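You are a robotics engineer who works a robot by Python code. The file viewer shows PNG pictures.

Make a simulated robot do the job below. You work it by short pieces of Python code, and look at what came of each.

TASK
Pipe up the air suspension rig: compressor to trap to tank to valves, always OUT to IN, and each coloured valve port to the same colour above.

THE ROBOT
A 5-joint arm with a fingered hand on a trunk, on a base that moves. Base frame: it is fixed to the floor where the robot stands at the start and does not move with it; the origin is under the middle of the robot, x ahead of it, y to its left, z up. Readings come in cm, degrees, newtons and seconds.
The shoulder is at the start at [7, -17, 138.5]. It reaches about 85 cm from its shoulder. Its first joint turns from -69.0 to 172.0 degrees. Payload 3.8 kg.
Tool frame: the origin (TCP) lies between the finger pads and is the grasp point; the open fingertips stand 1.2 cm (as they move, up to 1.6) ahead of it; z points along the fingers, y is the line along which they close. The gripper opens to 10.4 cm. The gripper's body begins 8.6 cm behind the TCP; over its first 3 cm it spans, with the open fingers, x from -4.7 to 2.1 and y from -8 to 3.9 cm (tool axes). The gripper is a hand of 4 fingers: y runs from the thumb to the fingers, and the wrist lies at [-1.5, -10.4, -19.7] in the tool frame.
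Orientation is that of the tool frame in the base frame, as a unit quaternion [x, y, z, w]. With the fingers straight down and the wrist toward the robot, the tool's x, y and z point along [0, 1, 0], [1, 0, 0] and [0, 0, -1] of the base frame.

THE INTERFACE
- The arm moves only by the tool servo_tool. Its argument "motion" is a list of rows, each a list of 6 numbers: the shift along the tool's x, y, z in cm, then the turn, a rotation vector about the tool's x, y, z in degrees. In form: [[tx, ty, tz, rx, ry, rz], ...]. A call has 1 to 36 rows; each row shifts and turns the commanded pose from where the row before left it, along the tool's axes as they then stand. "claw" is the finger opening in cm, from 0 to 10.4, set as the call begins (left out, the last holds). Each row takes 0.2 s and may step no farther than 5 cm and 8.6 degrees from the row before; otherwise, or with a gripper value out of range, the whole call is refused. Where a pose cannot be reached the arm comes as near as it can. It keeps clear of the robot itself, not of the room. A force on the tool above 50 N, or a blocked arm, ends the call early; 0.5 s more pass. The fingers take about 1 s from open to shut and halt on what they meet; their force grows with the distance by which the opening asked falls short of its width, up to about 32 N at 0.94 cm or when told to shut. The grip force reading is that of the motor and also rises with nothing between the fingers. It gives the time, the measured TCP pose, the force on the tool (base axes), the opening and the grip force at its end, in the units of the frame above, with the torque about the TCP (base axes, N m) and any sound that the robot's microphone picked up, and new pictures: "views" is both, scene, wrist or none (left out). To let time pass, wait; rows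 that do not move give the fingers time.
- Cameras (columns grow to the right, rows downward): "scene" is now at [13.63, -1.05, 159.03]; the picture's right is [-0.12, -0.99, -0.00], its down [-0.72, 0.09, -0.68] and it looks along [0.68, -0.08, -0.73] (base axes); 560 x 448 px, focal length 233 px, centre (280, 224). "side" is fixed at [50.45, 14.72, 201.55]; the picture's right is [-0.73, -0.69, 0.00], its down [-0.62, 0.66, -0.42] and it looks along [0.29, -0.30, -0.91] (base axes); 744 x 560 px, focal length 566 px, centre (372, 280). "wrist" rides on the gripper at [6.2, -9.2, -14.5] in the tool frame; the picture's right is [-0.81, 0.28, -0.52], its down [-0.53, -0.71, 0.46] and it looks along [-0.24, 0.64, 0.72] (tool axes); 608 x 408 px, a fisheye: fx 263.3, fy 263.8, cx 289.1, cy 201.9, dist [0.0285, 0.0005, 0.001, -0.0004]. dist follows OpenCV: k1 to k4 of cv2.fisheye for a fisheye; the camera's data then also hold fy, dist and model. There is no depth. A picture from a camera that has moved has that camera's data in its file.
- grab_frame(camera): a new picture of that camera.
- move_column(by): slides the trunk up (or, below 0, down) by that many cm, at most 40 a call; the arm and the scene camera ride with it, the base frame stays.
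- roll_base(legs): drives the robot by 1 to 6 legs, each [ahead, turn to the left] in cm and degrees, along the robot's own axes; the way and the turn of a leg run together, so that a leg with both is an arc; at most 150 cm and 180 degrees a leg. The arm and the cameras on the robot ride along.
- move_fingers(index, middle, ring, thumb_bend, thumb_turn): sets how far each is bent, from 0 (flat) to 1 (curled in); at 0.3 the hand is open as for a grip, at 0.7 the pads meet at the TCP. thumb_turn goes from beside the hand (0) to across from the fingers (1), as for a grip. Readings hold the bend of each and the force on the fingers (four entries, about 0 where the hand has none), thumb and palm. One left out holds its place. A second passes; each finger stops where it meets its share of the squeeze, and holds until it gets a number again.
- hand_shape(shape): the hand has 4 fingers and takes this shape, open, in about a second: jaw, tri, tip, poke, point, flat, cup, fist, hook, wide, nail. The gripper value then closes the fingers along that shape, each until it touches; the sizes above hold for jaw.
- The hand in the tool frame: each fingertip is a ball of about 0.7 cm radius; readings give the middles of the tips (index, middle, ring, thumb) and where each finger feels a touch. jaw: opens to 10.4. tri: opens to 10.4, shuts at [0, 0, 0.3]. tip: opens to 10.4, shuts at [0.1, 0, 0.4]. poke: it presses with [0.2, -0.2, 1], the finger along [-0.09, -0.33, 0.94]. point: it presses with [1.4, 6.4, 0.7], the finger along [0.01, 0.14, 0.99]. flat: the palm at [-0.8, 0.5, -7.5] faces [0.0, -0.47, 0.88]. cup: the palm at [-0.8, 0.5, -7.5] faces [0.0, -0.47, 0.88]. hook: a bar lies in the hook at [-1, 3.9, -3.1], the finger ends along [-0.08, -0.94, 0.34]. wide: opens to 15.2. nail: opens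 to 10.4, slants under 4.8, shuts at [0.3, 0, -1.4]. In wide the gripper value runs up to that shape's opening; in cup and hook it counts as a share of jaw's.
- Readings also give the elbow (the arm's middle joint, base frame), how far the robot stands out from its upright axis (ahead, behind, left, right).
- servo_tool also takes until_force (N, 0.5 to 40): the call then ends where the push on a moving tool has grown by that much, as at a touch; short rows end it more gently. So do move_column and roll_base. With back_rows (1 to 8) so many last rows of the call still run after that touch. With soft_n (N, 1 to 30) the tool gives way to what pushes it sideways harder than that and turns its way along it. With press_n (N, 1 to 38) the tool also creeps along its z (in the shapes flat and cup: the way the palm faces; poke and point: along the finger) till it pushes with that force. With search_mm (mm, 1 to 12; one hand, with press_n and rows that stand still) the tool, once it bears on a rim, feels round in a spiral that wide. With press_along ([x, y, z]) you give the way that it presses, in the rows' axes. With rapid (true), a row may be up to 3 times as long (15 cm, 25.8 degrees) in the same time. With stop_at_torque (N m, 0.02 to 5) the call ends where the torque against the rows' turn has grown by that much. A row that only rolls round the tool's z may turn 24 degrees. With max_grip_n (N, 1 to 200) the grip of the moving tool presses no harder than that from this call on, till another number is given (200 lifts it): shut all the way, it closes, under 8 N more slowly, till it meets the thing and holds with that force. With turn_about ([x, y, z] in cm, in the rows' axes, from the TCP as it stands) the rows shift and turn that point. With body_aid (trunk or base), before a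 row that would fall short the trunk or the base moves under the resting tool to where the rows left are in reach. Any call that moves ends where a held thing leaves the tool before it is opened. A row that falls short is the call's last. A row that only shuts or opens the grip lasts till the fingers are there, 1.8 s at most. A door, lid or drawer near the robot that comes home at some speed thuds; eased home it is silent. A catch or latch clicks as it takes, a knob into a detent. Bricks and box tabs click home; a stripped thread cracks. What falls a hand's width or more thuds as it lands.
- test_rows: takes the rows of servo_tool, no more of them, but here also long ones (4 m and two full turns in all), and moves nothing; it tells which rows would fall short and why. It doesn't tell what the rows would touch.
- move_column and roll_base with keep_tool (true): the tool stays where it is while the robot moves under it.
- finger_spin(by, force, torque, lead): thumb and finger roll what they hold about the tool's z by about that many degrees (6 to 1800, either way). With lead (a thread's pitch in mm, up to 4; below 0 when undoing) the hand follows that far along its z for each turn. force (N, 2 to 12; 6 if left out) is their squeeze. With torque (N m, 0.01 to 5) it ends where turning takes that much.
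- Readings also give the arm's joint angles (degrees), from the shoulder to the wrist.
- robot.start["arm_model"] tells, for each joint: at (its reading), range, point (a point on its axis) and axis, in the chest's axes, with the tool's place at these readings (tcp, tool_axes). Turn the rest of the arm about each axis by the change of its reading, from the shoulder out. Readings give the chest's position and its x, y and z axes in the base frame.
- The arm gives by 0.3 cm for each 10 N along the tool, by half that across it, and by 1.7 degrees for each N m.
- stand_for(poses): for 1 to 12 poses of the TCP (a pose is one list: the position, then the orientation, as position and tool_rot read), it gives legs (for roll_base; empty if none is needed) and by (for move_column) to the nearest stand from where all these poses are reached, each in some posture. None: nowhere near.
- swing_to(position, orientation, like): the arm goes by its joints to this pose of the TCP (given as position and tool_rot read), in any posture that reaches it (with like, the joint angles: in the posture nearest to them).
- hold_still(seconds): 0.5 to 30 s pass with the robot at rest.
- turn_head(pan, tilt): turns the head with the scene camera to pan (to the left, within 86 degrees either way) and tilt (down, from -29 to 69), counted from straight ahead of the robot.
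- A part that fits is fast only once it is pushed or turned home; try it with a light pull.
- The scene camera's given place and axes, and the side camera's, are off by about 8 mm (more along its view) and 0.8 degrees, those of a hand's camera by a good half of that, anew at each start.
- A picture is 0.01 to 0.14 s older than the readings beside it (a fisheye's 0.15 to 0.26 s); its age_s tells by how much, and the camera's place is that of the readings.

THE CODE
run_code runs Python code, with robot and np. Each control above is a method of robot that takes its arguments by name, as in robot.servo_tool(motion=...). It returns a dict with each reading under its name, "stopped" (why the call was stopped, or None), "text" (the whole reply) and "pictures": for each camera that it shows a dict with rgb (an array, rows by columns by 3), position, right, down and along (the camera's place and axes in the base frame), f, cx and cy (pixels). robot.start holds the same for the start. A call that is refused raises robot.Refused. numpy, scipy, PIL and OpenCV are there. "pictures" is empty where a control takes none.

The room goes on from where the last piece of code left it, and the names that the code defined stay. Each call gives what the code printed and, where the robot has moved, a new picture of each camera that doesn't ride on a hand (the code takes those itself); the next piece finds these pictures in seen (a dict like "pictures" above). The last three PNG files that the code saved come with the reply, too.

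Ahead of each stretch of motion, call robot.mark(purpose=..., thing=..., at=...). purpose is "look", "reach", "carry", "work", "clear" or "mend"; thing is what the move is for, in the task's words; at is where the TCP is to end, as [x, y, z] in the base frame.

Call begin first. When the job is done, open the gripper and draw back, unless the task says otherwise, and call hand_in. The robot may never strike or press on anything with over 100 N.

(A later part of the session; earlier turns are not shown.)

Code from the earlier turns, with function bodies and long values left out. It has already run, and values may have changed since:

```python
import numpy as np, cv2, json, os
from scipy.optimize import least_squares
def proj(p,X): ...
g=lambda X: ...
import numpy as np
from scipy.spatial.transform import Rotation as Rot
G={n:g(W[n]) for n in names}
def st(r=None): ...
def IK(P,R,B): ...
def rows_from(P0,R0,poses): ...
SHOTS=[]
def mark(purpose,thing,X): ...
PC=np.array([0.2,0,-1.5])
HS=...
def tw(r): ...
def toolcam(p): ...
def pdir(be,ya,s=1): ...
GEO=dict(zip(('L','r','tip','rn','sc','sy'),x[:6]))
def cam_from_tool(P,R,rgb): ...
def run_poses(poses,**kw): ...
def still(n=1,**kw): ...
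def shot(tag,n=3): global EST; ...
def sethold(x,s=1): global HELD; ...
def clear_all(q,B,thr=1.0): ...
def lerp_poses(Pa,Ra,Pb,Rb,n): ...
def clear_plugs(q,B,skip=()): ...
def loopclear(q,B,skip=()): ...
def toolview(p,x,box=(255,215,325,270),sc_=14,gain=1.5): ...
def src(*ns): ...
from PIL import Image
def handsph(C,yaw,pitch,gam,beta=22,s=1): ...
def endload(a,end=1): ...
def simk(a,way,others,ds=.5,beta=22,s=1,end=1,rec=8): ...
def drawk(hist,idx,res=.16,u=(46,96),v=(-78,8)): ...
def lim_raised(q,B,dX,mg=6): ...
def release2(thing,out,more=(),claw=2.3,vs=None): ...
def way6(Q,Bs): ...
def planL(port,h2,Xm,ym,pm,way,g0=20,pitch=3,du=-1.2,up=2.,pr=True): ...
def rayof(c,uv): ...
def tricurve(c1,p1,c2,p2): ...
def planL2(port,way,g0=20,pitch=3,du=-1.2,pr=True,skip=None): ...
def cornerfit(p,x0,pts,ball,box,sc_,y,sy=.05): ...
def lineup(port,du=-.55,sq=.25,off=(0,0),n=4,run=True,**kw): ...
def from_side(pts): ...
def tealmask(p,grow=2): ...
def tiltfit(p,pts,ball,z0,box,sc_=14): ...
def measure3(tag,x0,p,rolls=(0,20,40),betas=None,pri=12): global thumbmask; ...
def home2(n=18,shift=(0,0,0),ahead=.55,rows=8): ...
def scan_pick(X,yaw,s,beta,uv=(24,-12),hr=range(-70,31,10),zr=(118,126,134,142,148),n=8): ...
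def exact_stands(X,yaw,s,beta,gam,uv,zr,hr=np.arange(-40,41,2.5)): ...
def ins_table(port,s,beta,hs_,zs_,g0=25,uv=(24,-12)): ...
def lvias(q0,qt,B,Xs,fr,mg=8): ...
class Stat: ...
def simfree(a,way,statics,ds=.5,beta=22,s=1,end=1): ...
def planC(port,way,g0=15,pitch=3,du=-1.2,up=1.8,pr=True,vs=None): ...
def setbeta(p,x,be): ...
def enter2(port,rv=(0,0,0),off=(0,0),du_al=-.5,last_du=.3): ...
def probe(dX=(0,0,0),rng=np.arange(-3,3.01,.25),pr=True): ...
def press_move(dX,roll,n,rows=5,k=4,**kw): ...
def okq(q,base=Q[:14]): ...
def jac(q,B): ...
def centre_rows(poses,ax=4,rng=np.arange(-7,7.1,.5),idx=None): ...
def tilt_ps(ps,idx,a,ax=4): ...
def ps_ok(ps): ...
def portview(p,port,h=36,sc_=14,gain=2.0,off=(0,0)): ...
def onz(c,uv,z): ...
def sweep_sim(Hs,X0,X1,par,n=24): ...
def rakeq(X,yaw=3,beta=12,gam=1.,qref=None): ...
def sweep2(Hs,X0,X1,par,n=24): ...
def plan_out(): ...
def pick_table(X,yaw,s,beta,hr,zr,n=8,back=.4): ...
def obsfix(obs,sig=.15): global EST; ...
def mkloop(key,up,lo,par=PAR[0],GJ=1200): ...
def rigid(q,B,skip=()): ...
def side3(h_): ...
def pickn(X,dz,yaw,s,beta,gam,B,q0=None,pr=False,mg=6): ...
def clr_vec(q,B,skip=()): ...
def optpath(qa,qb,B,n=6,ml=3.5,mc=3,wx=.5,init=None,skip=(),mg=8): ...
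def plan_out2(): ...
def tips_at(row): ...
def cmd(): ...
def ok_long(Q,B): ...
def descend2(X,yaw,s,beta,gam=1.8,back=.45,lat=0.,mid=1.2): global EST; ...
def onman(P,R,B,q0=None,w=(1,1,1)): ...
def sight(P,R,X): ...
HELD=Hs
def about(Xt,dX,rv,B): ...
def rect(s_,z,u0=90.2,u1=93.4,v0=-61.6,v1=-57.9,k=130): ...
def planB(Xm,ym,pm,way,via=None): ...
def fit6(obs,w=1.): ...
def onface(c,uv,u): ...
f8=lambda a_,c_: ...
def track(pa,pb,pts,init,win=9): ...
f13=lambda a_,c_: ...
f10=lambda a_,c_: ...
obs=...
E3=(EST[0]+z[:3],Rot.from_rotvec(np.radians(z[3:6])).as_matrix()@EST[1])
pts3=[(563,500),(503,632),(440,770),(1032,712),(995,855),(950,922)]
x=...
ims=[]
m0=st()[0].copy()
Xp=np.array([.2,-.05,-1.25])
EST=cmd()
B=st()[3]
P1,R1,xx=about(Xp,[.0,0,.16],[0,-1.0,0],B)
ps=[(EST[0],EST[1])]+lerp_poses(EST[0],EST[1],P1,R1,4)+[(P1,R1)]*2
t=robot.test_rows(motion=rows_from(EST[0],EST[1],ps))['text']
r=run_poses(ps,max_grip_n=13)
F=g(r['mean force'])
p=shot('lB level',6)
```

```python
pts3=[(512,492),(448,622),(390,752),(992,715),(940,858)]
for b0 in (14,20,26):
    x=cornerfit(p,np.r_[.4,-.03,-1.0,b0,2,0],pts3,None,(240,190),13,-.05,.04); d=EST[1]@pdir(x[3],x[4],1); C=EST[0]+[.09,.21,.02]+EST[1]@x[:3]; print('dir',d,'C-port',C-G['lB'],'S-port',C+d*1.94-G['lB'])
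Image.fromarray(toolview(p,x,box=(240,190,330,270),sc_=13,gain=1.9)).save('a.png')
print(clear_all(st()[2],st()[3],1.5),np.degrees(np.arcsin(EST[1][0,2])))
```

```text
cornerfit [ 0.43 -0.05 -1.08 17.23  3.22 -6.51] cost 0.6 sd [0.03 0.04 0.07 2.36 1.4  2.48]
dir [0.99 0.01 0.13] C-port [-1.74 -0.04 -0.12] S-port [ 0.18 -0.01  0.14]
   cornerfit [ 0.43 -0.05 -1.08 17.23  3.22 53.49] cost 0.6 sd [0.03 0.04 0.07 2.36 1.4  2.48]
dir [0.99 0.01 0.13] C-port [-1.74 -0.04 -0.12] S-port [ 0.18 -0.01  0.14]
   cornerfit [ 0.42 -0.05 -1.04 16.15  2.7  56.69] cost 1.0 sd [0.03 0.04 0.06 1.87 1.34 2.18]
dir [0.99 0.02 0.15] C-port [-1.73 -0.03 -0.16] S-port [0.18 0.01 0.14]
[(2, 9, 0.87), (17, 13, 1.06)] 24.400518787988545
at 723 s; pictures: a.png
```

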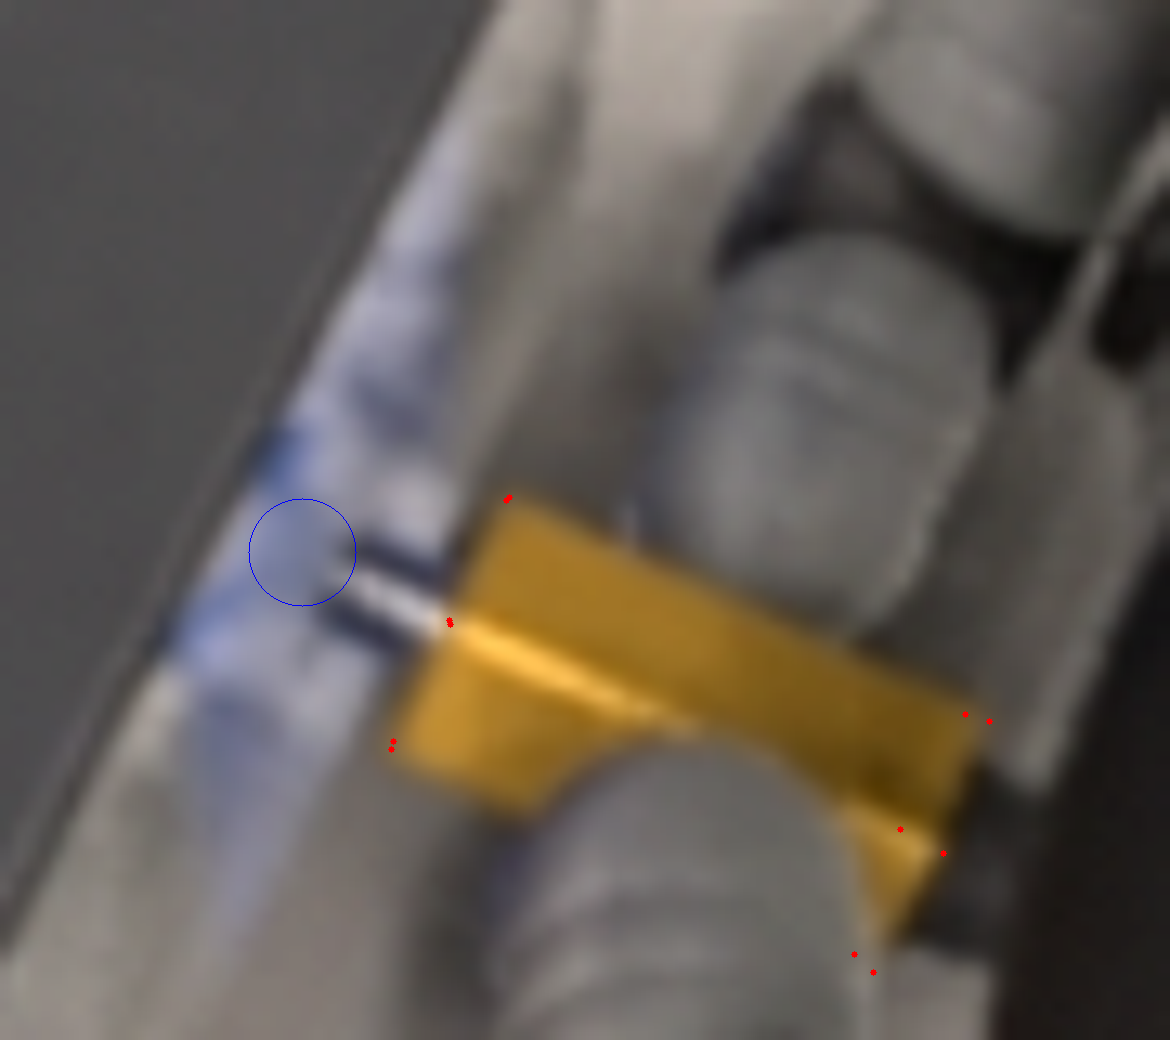

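```python
mark('work','last hose plug into the blue valve port',[91.4,-64.3,86.4])
EST=cmd(); B=st()[3]; m0=st()[0].copy()
P1,R1,xx=about(Xp,[.06,0,.11],[0,0,0],B)
ps=lerp_poses(EST[0],EST[1],P1,R1,2)+[(P1,R1)]*1
r=run_poses(ps); F=g(r['force']); tw(r); print(F,r['fingertips']); assert r['grasp_force']>8
EST=cmd(); B=st()[3]
P1,R1,xx=about(Xp,[.62,.12,-.02],[0,0,0],B); print(xx)
ps=[(EST[0],EST[1])]*2+lerp_poses(EST[0],EST[1],P1,R1,4)+[(P1,R1)]*2
t=robot.test_rows(motion=rows_from(EST[0],EST[1],ps))['text']; print(t[:30]); assert t.startswith('every')
r=run_poses(ps,max_grip_n=200); tw(r); F=g(r['mean force']); print(F,g(r['wrist_torque']),st()[0]-m0,r.get('heard'),r['fingertips'])
p=shot('lB push2',6)
Image.fromarray(np.clip(p['rgb']*1.9,0,255).astype(np.uint8)).crop((240,190,330,270)).resize((90*13,80*13),Image.LANCZOS).save('b.png')
```

```text
cmd-EST [0.23 0.07 0.38] [-0.14 -0.41  0.18]
t=724.0 stop=None P=[ 90.64 -64.39  86.33] q=[ 52.5  25.2  37.4 -60.8  74.5] B=[ 23.99 -12.09  -4.49 123.08] F=[-6.3 -2.7 -5. ] w=0.72 gf=12.4 {'touch': [[0.79, 0.57, -0.79], None, None, [0.56, -0.8, -0.94]], "joints allow a turn about the tool's z of": [0.0, 0.0]}
   err [-0.31 -0.08 -0.48] [ 0.2   0.64 -0.26]
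   touch w [array([ 91.09, -65.11,  87.26]), None, None, array([ 90.69, -63.8 ,  87.55])] balls [array([ 90.68, -65.7 ,  87.4 ]), array([ 90.23, -63.56,  87.99])] ff [16.1, 0.1, 0.1, 0.1, 12.6, 0.0]
[-6.28 -2.67 -5.  ] [[0.48, 1.08, -1.21], [-0.81, -0.18, -5.87], [-2.5, -0.51, -6.54], [0.33, -1.16, -1.47]]
   cmd-EST [0.32 0.09 0.45] [-0.18 -0.56  0.24]
[ 1.01 -0.07  0.07]
every row is in reach
fingerti
t=725.7 stop=None P=[ 90.82 -64.5   86.29] q=[ 54.4  24.9  33.7 -59.2  74.2] B=[ 23.8  -12.21  -4.54 123.16] F=[-15.   -0.5  -3.8] w=0.62 gf=32.2 {'mean force': [-14.49, -4.1, -4.34], 'touch': [[0.57, 0.6, -0.82], None, None, [0.36, -0.77, -1.04]], "joints allow a turn about the tool's z of": [0.0, 0.0]}
   err [-0.8  -0.35 -0.52] [-0.01  0.65 -0.28]
   touch w [array([ 91.05, -65.27,  87.14]), None, None, array([ 90.64, -63.98,  87.52])] balls [array([ 90.61, -65.71,  87.37]), array([ 90.22, -63.63,  87.98])] ff [29.7, 0.0, 0.1, 0.0, 28.6, 0.1]
[-15.02  -1.05  -4.34] [ 0.02 -0.06 -0.03] [ 0.18 -0.12  0.  ] None [[0.27, 0.94, -1.3], [-0.77, -0.31, -5.79], [-2.5, -0.51, -6.54], [0.17, -1.25, -1.55]]
at 726 s; pictures: scene, side, b.png
```

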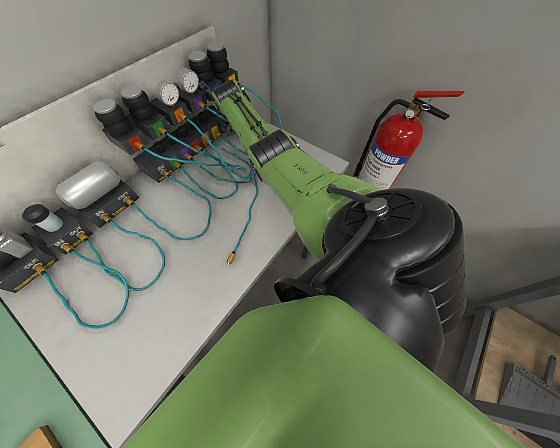

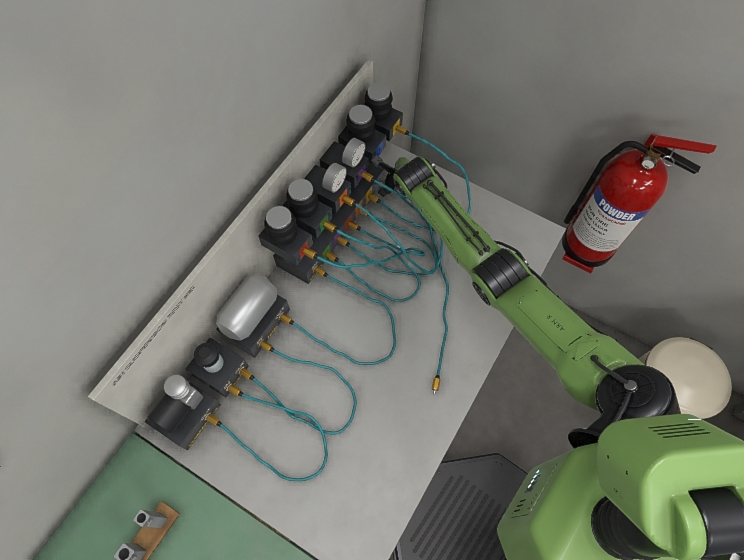

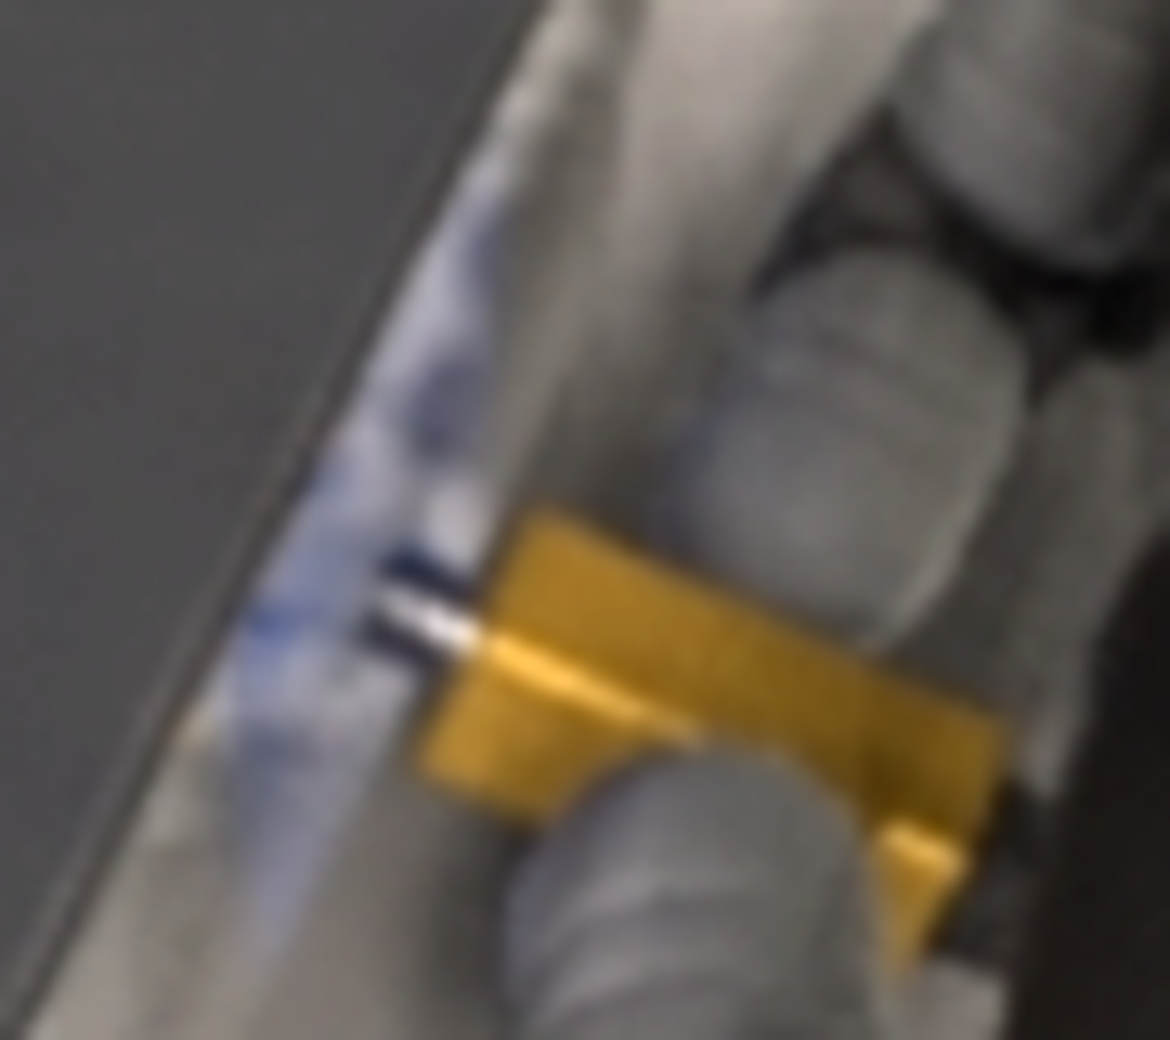

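```python
mark('mend','last hose plug, tilted in the blue valve port',[90.6,-64.3,86.45])
EST=cmd(); B=st()[3]; m0=st()[0].copy()
P1,R1,xx=about(Xp,[-.78,-.22,-.22],[0,0,0],B); print(xx)
ps=lerp_poses(EST[0],EST[1],P1,R1,3)+[(P1,R1)]
r=run_poses(ps); F=g(r['force']); tw(r); print(F,r['fingertips']); assert -4<F[0]<3
r=still(5,max_grip_n=4); tw(r); F=g(r['mean force']); print(F,g(r['wrist_torque']),st()[0]-m0,r.get('heard'),r['fingertips'])
p=shot('lB slack',8)
Image.fromarray(np.clip(p['rgb']*1.9,0,255).astype(np.uint8)).crop((240,190,330,270)).resize((90*13,80*13),Image.LANCZOS).save('b.png')
```

```text
cmd-EST [0.78 0.2  0.4 ] [ 0.04 -0.62  0.24]
[-0.71  0.04 -0.05]
t=726.8 stop=None P=[ 90.79 -64.51  86.3 ] q=[ 52.5  25.2  37.3 -60.5  74.7] B=[ 24.09 -12.11  -4.42 123.1 ] F=[-0.9  0.6 -3.2] w=0.62 gf=31.8 {'touch': [[0.58, 0.64, -0.82], None, None, [0.38, -0.83, -1.04]], "joints allow a turn about the tool's z of": [0.0, 0.0]}
   err [-0.08 -0.09 -0.24] [-0.02  0.43 -0.28]
   touch w [array([ 91.04, -65.3 ,  87.15]), None, None, array([ 90.63, -63.91,  87.54])] balls [array([ 90.59, -65.7 ,  87.39]), array([ 90.39, -63.65,  87.85])] ff [30.0, 0.0, 0.1, 0.0, 30.3, 0.1]
[-0.9  0.6 -3.2] [[0.27, 0.94, -1.3], [-0.77, -0.31, -5.79], [-2.5, -0.51, -6.54], [0.3, -1.17, -1.36]]
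t=728.3 stop=None P=[ 90.8  -64.56  86.41] q=[ 52.6  25.2  37.2 -60.4  74.8] B=[ 23.96 -12.13  -4.51 123.15] F=[-2.4  0.6 -1.4] w=0.63 gf=4.9 {'mean force': [-1.12, 0.74, -2.67], 'touch': [[0.62, 0.6, -0.68], None, None, [0.36, -0.89, -0.96]], "joints allow a turn about the tool's z of": [0.0, 0.0]}
   touch w [array([ 91.14, -65.29,  87.17]), None, None, array([ 90.65, -63.89,  87.58])] balls [array([ 90.78, -65.8 ,  87.55]), array([ 90.32, -63.57,  88.09])] ff [5.9, 0.0, 0.1, 0.0, 5.5, 0.0]
[-0.94  0.95 -2.67] [ 0.03 -0.02 -0.02] [-0.01 -0.06  0.12] None [[0.46, 1.0, -1.27], [-0.87, -0.3, -5.7], [-2.5, -0.51, -6.52], [0.29, -1.33, -1.48]]
at 728 s; pictures: scene, side, b.png
```

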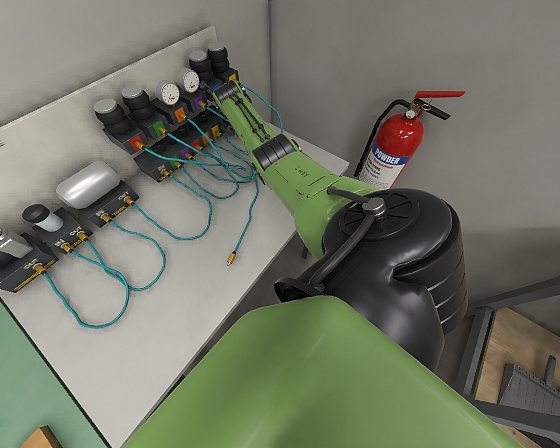

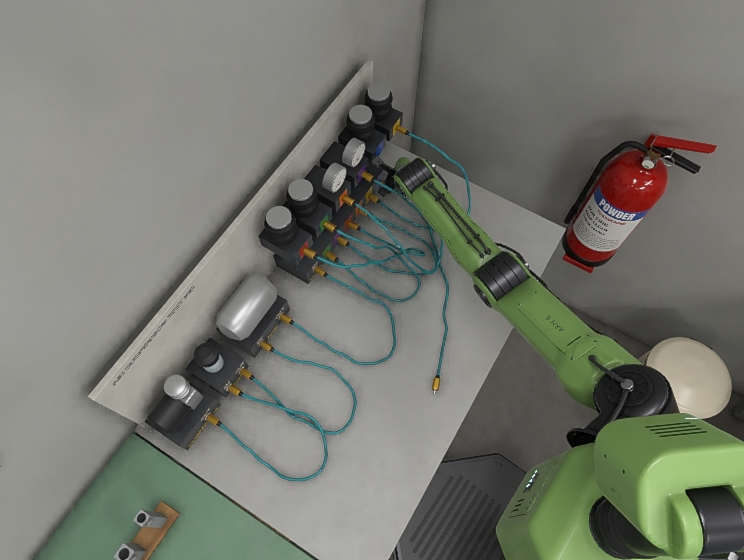

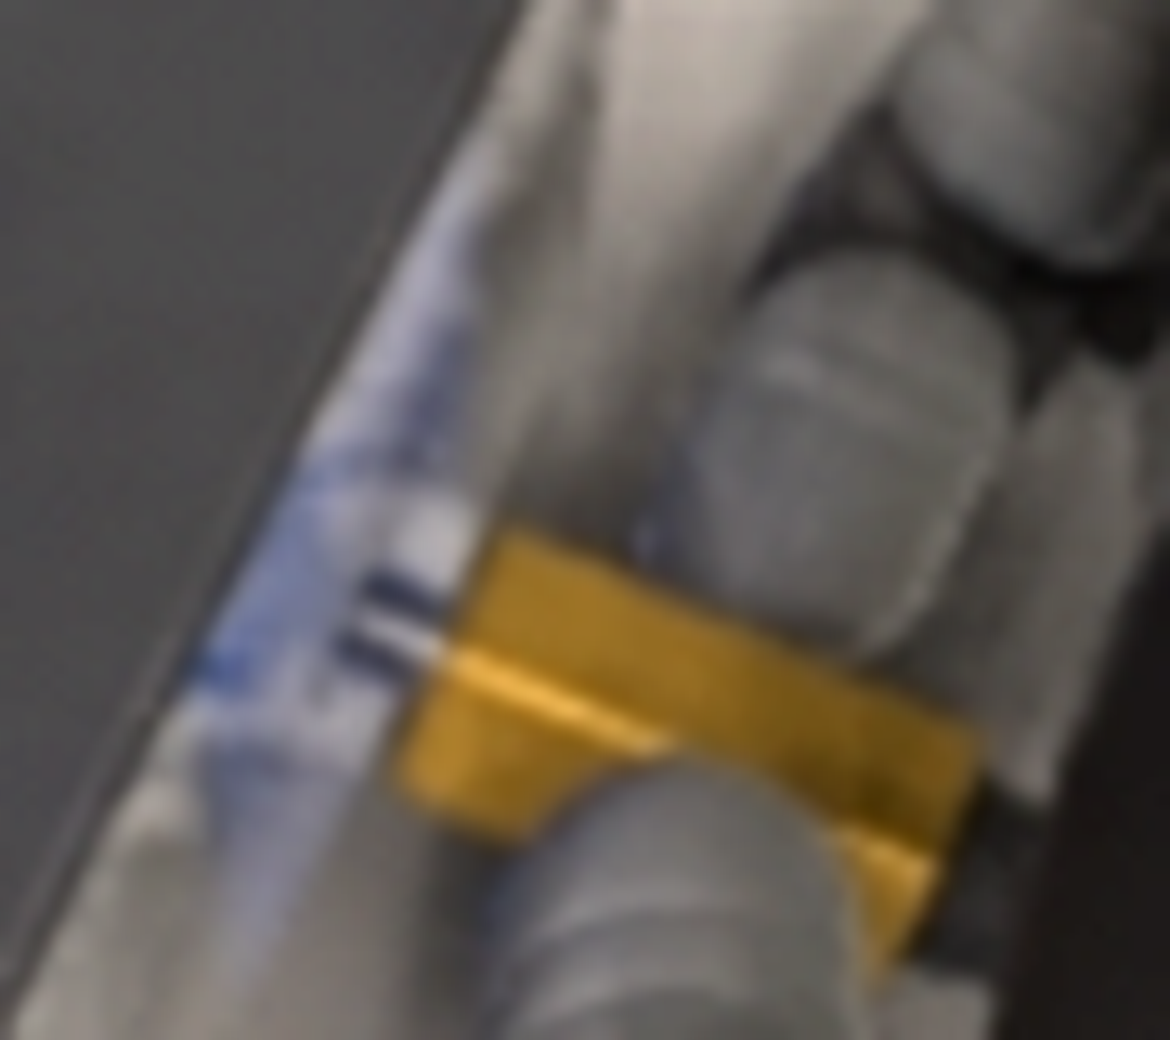

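```python
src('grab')
r_=robot.grab_frame(camera='wrist'); print([k_ for k_ in r_.keys()]); print(r_['text'][:400])
```

```text
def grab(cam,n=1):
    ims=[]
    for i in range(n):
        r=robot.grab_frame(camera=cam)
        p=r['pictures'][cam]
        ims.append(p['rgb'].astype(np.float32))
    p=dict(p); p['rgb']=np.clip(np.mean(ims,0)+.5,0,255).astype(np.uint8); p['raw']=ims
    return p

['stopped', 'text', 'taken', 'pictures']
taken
at 728 s; pictures: none, as the robot has not moved
```

```python
mark('work','last hose plug into the blue valve port',[91.4,-64.4,86.4])
EST=cmd(); B=st()[3]; m0=st()[0].copy()
P1,R1,xx=about(Xp,[1.1,.2,.13],[0,0,0],B); print(xx)
ps=[(EST[0],EST[1])]*3+lerp_poses(EST[0],EST[1],P1,R1,5)+[(P1,R1)]*2
t=robot.test_rows(motion=rows_from(EST[0],EST[1],ps))['text']; print(t[:30]); assert t.startswith('every')
r=run_poses(ps,max_grip_n=200); tw(r); F=g(r['mean force']); print(F,g(r['wrist_torque']),st()[0]-m0,r.get('heard'),r['fingertips'])
p=shot('lB push3',6)
Image.fromarray(np.clip(p['rgb']*1.9,0,255).astype(np.uint8)).crop((240,190,330,270)).resize((90*13,80*13),Image.LANCZOS).save('b.png')
```

```text
cmd-EST [0.01 0.09 0.08] [ 0.07 -0.15  0.21]
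[ 1.39 -0.11  0.1 ]
every row is in reach
fingerti
t=730.8 stop=None P=[ 91.23 -64.56  86.36] q=[ 56.7  24.8  29.3 -56.9  73.7] B=[ 23.55 -11.96  -4.51 123.3 ] F=[-21.1   0.3  -0.2] w=0.52 gf=31.9 {'mean force': [-20.58, -3.81, -0.75], 'touch': [[0.21, 0.55, -0.88], None, None, [0.02, -0.75, -1.04]], "joints allow a turn about the tool's z of": [0.0, 0.0]}
   err [-0.71 -0.43 -0.3 ] [-0.17  0.44 -0.21]
   touch w [array([ 91.11, -65.3 ,  87.11]), None, None, array([ 90.75, -64.07,  87.44])] balls [array([ 91.13, -65.84,  87.39]), array([ 90.5 , -63.72,  87.87])] ff [33.4, 0.0, 0.1, 0.0, 33.7, 0.0]
[-20.92   0.48  -0.75] [ 0.03 -0.14 -0.11] [ 0.43  0.   -0.05] None [[0.35, 1.02, -1.24], [-0.84, -0.19, -5.81], [-2.43, -0.43, -6.6], [-0.02, -1.2, -1.44]]
at 731 s; pictures: scene, side, b.png
```

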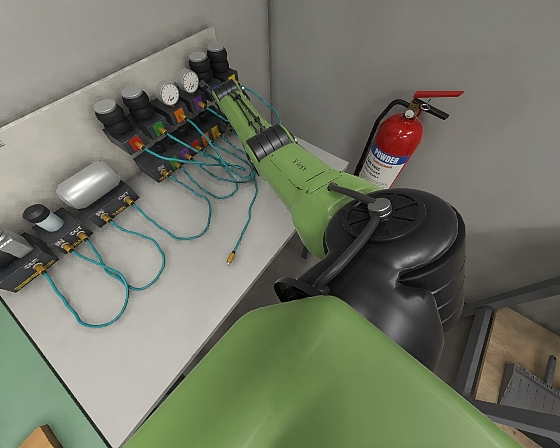

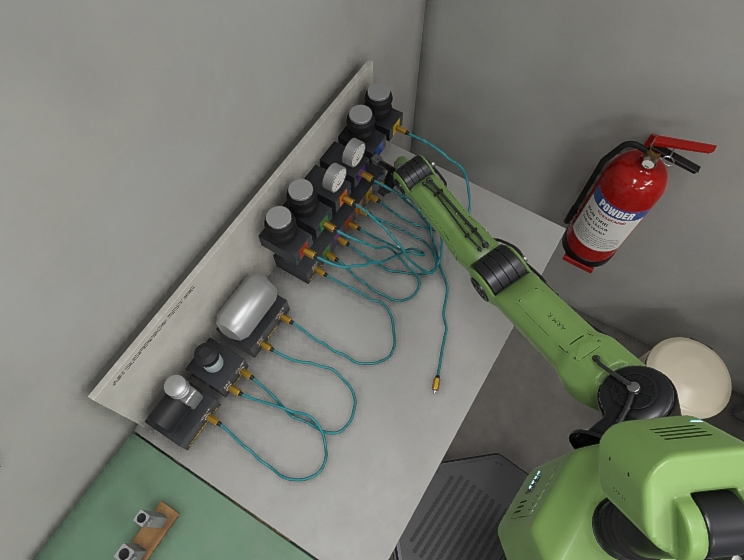

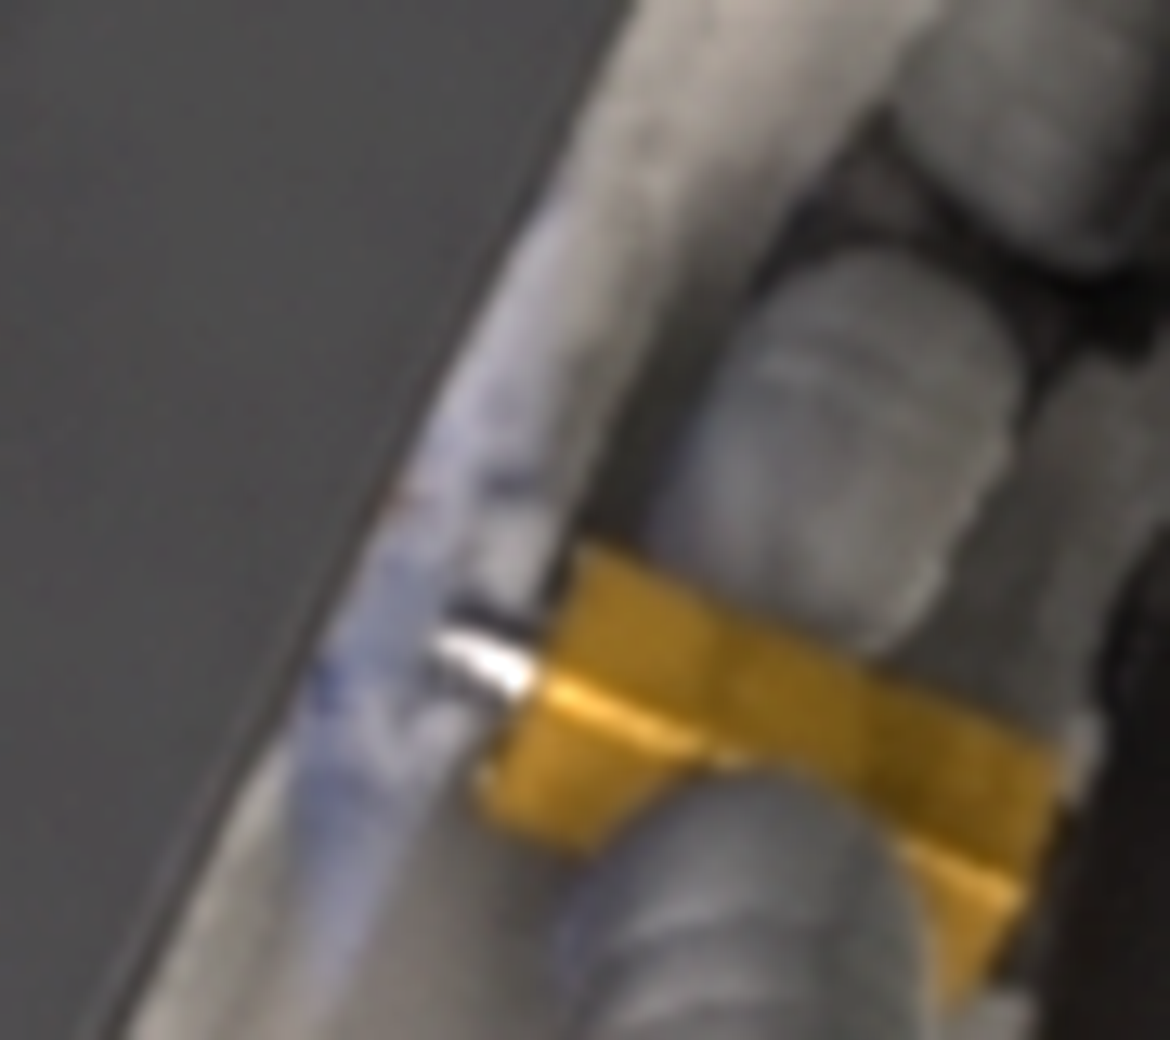

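```python
tags=[s_['tag'] for s_ in SHOTS]; i0=tags.index('lB soft'); ps0=SHOTS[i0]
obs0=[(X,np.array(uv,float)) for X,uv in obs if np.linalg.norm(X-G['lB'])>3]
cs0=cam_from_tool(*E3,None)
def refit(s_):
    global EST
    Es=EST; EST=s_['tool']; ci=cam_from_tool(s_['tool'][0]+[.09,.21,.02],s_['tool'][1],None)
    for it in range(2):
        init=[uv+proj(ci,X)-proj(cs0,X) for X,uv in obs0]; tr=track(ps0,s_,np.array([uv-.5+1/3 for X,uv in obs0]),np.array(init)-.5+1/3,win=11)+.5-1/3
        ob=[(X,t_) for (X,uv),t_,i_ in zip(obs0,tr,init) if np.linalg.norm(t_-i_)<(14 if it==0 else 4) and 3<t_[1]<404]
        z=fit6(ob); E=(s_['tool'][0]+z[:3],Rot.from_rotvec(np.radians(z[3:6])).as_matrix()@s_['tool'][1]); ci=cam_from_tool(*E,None)
    EST=Es; return E,len(ob)
PT={'lB soft':[(517,483),(452,612),(388,742),(988,712),(932,845)],'lB 11N':[(563,500),(503,632),(440,770),(1032,712),(995,855)],'lB level':[(512,492),(448,622),(390,752),(992,715),(940,858)],
'lB push2':[(540,505),(482,638),(415,768),(1015,727),(968,865)],'lB slack':[(508,523),(445,652),(392,785),(985,738),(935,875)],'lB push3':[(585,535),(540,680),(478,808),(1062,755),(1025,900)]}
ROW=[]
for s_ in SHOTS[i0:]:
    E,n_=refit(s_); q_=np.array(PT[s_['tag']],float)/13+(240,190); ctr=(q_[0]+q_[2])/2+(q_[3]-q_[0])/2
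    ct=toolcam(s_); so=least_squares(lambda z:proj(ct,np.array([z[0],-.08,z[1]]))-ctr,[.4,-1.1]); Ct=np.array([so.x[0],-.08,so.x[1]])
    ROW.append((s_['tag'],n_,E[0].round(2),np.degrees(np.arcsin(E[1][0,2])).round(1),Ct.round(2),(E[0]+E[1]@Ct-G['lB']).round(2)))
for r_ in ROW: print(*r_)
```

```text
[ 0.08  0.2   0.02 -0.09  0.22  0.15  0.  ] 5.8 [0.04 0.03 0.04 0.19 0.18 0.24 0.01]
[ 0.08  0.2   0.02 -0.09  0.22  0.15  0.  ] 5.8 [0.04 0.03 0.04 0.19 0.18 0.24 0.01]
[ 0.03  0.12  0.02 -0.22  0.16  0.2   0.  ] 5.8 [0.04 0.03 0.05 0.25 0.2  0.25 0.02]
[ 0.03  0.12  0.02 -0.28  0.13  0.21  0.01] 5.9 [0.04 0.03 0.04 0.19 0.17 0.24 0.01]
[ 0.1   0.13  0.01 -0.21  0.22  0.19  0.01] 7.1 [0.04 0.03 0.04 0.19 0.18 0.24 0.01]
[ 0.1   0.13  0.01 -0.21  0.22  0.19  0.01] 7.1 [0.04 0.03 0.04 0.19 0.18 0.24 0.01]
[ 0.12  0.28  0.04 -0.3   0.06  0.16  0.  ] 8.3 [0.04 0.03 0.04 0.19 0.17 0.24 0.01]
[ 0.12  0.28  0.04 -0.3   0.06  0.16  0.  ] 8.3 [0.04 0.03 0.04 0.19 0.17 0.24 0.01]
[ 0.05  0.24  0.03 -0.22  0.12  0.14  0.01] 6.9 [0.04 0.03 0.04 0.19 0.18 0.24 0.01]
[ 0.05  0.24  0.03 -0.22  0.12  0.14  0.01] 6.9 [0.04 0.03 0.04 0.19 0.18 0.24 0.01]
[ 0.04  0.25  0.12 -0.59 -0.11  0.18 -0.  ] 17.2 [0.04 0.03 0.06 0.26 0.2  0.26 0.02]
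[ 0.04  0.25  0.12 -0.62 -0.13  0.18  0.  ] 17.2 [0.04 0.03 0.05 0.19 0.18 0.25 0.01]
lB soft 9 [ 90.57 -64.2   86.21] 23.3 [ 0.46 -0.08 -1.12] [-1.9  -0.05 -0.19]
lB 11N 9 [ 90.9  -64.19  86.24] 23.5 [ 0.26 -0.08 -1.23] [-1.8  -0.08 -0.15]
lB level 9 [ 90.73 -64.25  86.3 ] 24.2 [ 0.42 -0.08 -1.09] [-1.77 -0.08 -0.15]
lB push2 9 [ 90.93 -64.23  86.33] 24.1 [ 0.29 -0.08 -1.1 ] [-1.7  -0.08 -0.17]
lB slack 9 [ 90.86 -64.33  86.44] 24.5 [ 0.29 -0.08 -0.88] [-1.68 -0.12 -0.24]
lB push3 8 [ 91.28 -64.31  86.48] 24.6 [-0.03 -0.08 -1.09] [-1.65 -0.17 -0.16]
at 731 s; pictures: none, as the robot has not moved
```

```python
def drawHS(s_,idx):
    ct=toolcam(s_); im=np.array(Image.fromarray(np.clip(s_['rgb']*1.6,0,255).astype(np.uint8)).crop((200,150,400,370)).resize((700,770),Image.LANCZOS))
    for i in idx:
        uv=(proj(ct,HS[i,:3])-(200,150))*3.5; cv2.circle(im,tuple(int(v) for v in uv),int(HS[i,3]*263/np.linalg.norm(HS[i,:3]-ct['position'])*3.5),(255,0,0),1)
    return im
Image.fromarray(np.hstack([drawHS(p,[1,2,9,10]),drawHS(SHOTS[tags.index('R9 landed')],[1,2,9,10])])).save('a.png')
EST=cmd(); B=st()[3]
for dl in (0,3,5.5):
    P1,R1,xx=about(Xp,[-1.7,-.25,-.4],[0,-dl,0],B); q=IK(P1,R1,B)[0]; print(dl,xx.round(1),P1.round(2),'gam',np.degrees(np.arcsin(-R1[2,1])).round(1),clear_all(q,B,1.),clear_plugs(q,B),loopclear(q,B)[:3])
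```

```text
cmd-EST [0.64 0.36 0.28] [ 0.16 -0.41  0.25]
0 [-2.   0.1 -0.1] [ 90.21 -64.38  86.26] gam 10.2 [] (0.52, 'lY', [0.2, -3.8, -2.2]) (-0.6, 'P', 15)
3 [-3.6  0.2 -0.3] [ 90.27 -64.42  86.27] gam 8.3 [] (0.41, 'lY', [0.2, -3.8, -2.2]) (-1.1, 'P', 15)
5.5 [-4.7  0.2 -0.4] [ 90.32 -64.44  86.29] gam 6.9 [] (0.33, 'lY', [0.2, -3.8, -2.2]) (-1.5, 'P', 15)
at 731 s; pictures: scene, side, a.png
```

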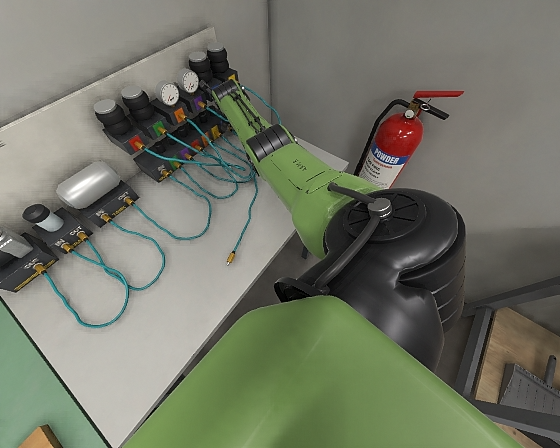

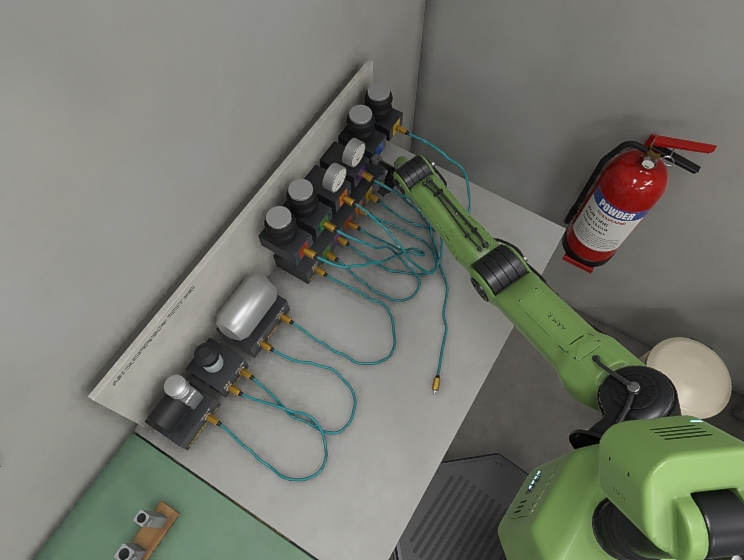

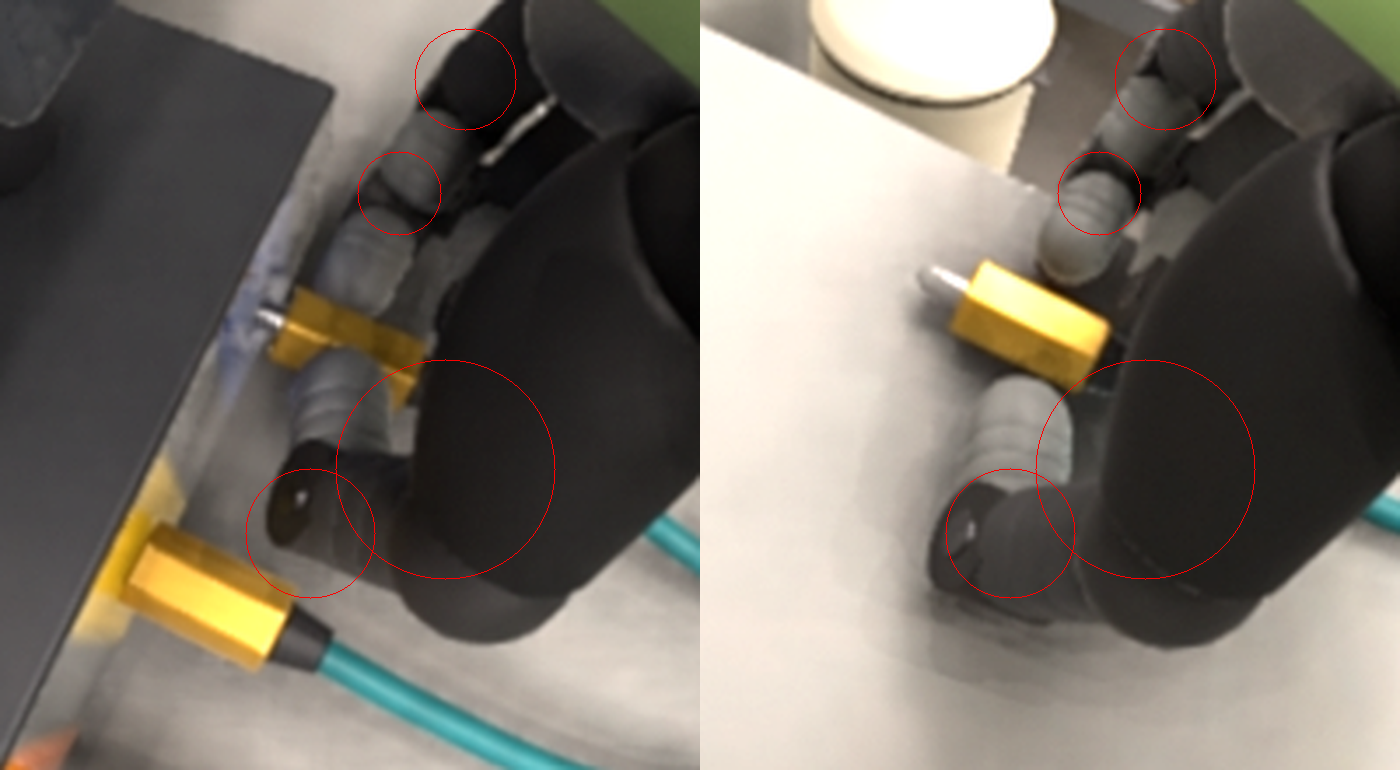

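```python
import time
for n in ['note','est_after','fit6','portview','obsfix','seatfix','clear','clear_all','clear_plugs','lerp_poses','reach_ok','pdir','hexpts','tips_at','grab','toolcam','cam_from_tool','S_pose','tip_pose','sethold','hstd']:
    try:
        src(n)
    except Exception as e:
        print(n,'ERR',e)
print(GEO,HELD,PC,G['lB'],G['lY'],G['uB'])
p=shot('lB_stall')
Image.fromarray(np.clip(p['rgb']*1.3,0,255).astype(np.uint8)).resize((1216,816),Image.BICUBIC).save('w.png')
```

```text
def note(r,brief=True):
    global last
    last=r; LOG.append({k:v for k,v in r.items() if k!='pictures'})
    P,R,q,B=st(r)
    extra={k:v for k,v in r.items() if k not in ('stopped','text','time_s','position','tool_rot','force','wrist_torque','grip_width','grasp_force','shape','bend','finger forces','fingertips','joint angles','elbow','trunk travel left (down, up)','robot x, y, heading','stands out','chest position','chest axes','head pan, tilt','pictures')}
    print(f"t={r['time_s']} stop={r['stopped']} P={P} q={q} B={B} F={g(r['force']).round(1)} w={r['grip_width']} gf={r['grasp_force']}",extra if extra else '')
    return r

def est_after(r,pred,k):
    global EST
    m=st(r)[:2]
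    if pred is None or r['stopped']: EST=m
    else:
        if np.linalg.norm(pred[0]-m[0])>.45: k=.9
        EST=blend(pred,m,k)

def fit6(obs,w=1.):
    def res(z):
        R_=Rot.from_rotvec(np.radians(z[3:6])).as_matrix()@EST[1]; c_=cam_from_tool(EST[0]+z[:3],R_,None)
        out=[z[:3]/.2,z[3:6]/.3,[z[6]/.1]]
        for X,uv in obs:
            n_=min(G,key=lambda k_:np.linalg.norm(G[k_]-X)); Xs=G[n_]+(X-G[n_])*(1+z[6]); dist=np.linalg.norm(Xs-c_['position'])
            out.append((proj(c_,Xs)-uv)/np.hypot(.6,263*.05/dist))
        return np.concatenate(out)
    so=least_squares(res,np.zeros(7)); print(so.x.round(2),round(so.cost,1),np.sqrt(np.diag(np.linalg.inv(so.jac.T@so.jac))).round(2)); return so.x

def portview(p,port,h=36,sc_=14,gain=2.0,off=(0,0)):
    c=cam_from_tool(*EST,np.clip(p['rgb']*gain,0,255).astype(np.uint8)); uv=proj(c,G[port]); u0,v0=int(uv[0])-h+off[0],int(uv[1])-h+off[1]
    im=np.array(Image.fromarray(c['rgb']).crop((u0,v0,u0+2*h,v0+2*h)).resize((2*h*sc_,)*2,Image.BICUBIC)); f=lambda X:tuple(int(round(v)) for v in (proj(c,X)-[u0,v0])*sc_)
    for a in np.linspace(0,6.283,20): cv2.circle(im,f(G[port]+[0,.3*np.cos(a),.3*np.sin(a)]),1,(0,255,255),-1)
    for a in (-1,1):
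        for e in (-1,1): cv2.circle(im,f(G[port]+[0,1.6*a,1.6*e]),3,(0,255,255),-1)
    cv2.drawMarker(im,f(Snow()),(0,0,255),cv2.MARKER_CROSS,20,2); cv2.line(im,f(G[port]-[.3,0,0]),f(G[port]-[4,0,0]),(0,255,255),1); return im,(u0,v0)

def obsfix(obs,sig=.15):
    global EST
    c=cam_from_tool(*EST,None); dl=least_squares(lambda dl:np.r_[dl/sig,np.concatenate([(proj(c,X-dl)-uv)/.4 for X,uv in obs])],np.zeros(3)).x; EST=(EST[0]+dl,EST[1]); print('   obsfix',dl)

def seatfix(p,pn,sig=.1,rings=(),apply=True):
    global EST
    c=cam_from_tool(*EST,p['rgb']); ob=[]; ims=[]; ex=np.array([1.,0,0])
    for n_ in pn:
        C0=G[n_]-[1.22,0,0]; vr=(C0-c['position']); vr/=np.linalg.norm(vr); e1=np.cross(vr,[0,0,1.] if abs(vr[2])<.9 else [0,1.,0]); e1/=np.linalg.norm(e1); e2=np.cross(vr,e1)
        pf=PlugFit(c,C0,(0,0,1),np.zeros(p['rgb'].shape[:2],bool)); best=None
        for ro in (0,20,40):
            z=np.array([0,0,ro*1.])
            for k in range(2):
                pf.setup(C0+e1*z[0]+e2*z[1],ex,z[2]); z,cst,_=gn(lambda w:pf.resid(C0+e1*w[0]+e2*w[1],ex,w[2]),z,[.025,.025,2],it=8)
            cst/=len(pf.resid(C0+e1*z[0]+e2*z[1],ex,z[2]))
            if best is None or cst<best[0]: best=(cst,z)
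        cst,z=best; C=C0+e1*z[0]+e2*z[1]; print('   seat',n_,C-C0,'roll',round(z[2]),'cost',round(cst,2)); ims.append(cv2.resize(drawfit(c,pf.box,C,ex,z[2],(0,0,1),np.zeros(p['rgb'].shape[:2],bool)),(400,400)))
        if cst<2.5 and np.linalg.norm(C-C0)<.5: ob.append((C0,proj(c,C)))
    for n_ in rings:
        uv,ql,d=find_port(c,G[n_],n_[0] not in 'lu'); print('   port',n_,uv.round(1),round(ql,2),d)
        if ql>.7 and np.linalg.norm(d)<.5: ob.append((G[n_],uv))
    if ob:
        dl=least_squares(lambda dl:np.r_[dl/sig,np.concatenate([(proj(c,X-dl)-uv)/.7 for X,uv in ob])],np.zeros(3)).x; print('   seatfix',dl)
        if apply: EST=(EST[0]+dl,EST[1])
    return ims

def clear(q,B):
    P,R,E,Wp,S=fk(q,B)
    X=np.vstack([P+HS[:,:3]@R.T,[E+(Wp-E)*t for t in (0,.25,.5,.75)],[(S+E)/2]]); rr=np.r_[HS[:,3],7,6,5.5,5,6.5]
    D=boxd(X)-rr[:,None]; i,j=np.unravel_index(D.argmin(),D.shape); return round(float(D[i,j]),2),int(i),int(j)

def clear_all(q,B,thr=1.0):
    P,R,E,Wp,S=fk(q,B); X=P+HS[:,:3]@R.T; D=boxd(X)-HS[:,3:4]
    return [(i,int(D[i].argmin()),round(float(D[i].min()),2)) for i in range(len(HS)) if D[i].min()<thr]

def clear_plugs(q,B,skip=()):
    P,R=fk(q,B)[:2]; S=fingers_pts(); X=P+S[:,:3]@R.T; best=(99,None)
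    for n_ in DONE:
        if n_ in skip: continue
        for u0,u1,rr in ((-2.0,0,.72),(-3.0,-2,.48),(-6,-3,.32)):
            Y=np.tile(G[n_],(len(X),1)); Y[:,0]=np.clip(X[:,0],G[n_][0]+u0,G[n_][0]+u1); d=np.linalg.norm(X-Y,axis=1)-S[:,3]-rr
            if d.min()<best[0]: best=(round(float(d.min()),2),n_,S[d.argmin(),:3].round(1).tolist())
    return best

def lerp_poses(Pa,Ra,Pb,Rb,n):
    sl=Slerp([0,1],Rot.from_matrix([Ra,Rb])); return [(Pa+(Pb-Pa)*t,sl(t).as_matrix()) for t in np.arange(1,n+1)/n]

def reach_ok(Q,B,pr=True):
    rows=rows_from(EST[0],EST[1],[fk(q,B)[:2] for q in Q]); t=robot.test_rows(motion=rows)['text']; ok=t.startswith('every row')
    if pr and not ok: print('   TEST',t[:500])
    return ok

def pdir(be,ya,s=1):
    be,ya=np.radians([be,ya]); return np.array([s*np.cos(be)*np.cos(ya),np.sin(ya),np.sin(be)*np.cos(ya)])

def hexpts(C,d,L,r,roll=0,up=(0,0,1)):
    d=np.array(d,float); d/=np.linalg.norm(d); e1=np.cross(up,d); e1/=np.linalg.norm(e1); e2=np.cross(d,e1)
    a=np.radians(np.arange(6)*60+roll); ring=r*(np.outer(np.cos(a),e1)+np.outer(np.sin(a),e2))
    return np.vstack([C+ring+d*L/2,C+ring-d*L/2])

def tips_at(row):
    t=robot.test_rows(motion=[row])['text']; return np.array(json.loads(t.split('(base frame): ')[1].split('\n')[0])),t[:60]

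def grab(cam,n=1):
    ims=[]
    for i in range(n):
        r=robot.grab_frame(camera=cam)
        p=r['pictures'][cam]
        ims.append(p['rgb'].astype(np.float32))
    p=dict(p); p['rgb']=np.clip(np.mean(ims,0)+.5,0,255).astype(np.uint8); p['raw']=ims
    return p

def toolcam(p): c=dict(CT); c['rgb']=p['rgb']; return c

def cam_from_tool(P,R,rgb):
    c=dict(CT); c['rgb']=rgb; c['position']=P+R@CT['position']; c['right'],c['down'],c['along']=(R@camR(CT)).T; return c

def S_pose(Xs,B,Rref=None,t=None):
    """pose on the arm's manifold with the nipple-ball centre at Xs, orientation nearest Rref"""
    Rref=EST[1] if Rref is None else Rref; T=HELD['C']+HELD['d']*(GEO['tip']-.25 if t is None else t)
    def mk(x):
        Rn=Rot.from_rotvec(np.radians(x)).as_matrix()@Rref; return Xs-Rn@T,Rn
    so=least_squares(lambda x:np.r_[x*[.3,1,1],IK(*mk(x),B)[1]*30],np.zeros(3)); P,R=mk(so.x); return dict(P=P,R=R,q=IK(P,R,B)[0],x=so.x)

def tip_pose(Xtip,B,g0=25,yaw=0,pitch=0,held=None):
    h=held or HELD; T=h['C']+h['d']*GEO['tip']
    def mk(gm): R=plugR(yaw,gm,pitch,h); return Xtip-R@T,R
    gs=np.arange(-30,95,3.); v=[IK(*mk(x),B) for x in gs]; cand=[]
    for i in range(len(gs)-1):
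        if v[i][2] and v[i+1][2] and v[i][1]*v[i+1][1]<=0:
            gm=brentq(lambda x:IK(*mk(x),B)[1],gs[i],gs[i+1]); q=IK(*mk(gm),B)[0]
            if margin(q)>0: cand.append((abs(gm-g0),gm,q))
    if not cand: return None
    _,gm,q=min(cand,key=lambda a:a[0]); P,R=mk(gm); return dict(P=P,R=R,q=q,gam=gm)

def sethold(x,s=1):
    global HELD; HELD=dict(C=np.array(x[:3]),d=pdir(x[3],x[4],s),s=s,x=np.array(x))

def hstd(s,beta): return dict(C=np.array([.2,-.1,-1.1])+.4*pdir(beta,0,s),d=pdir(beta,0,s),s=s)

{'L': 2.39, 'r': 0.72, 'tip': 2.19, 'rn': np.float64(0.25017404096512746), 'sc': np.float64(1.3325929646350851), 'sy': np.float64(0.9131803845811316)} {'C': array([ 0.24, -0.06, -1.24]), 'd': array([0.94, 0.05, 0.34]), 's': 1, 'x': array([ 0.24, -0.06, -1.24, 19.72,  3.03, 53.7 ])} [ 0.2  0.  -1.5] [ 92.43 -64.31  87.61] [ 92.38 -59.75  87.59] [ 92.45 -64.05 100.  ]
at 731 s; pictures: w.png
```

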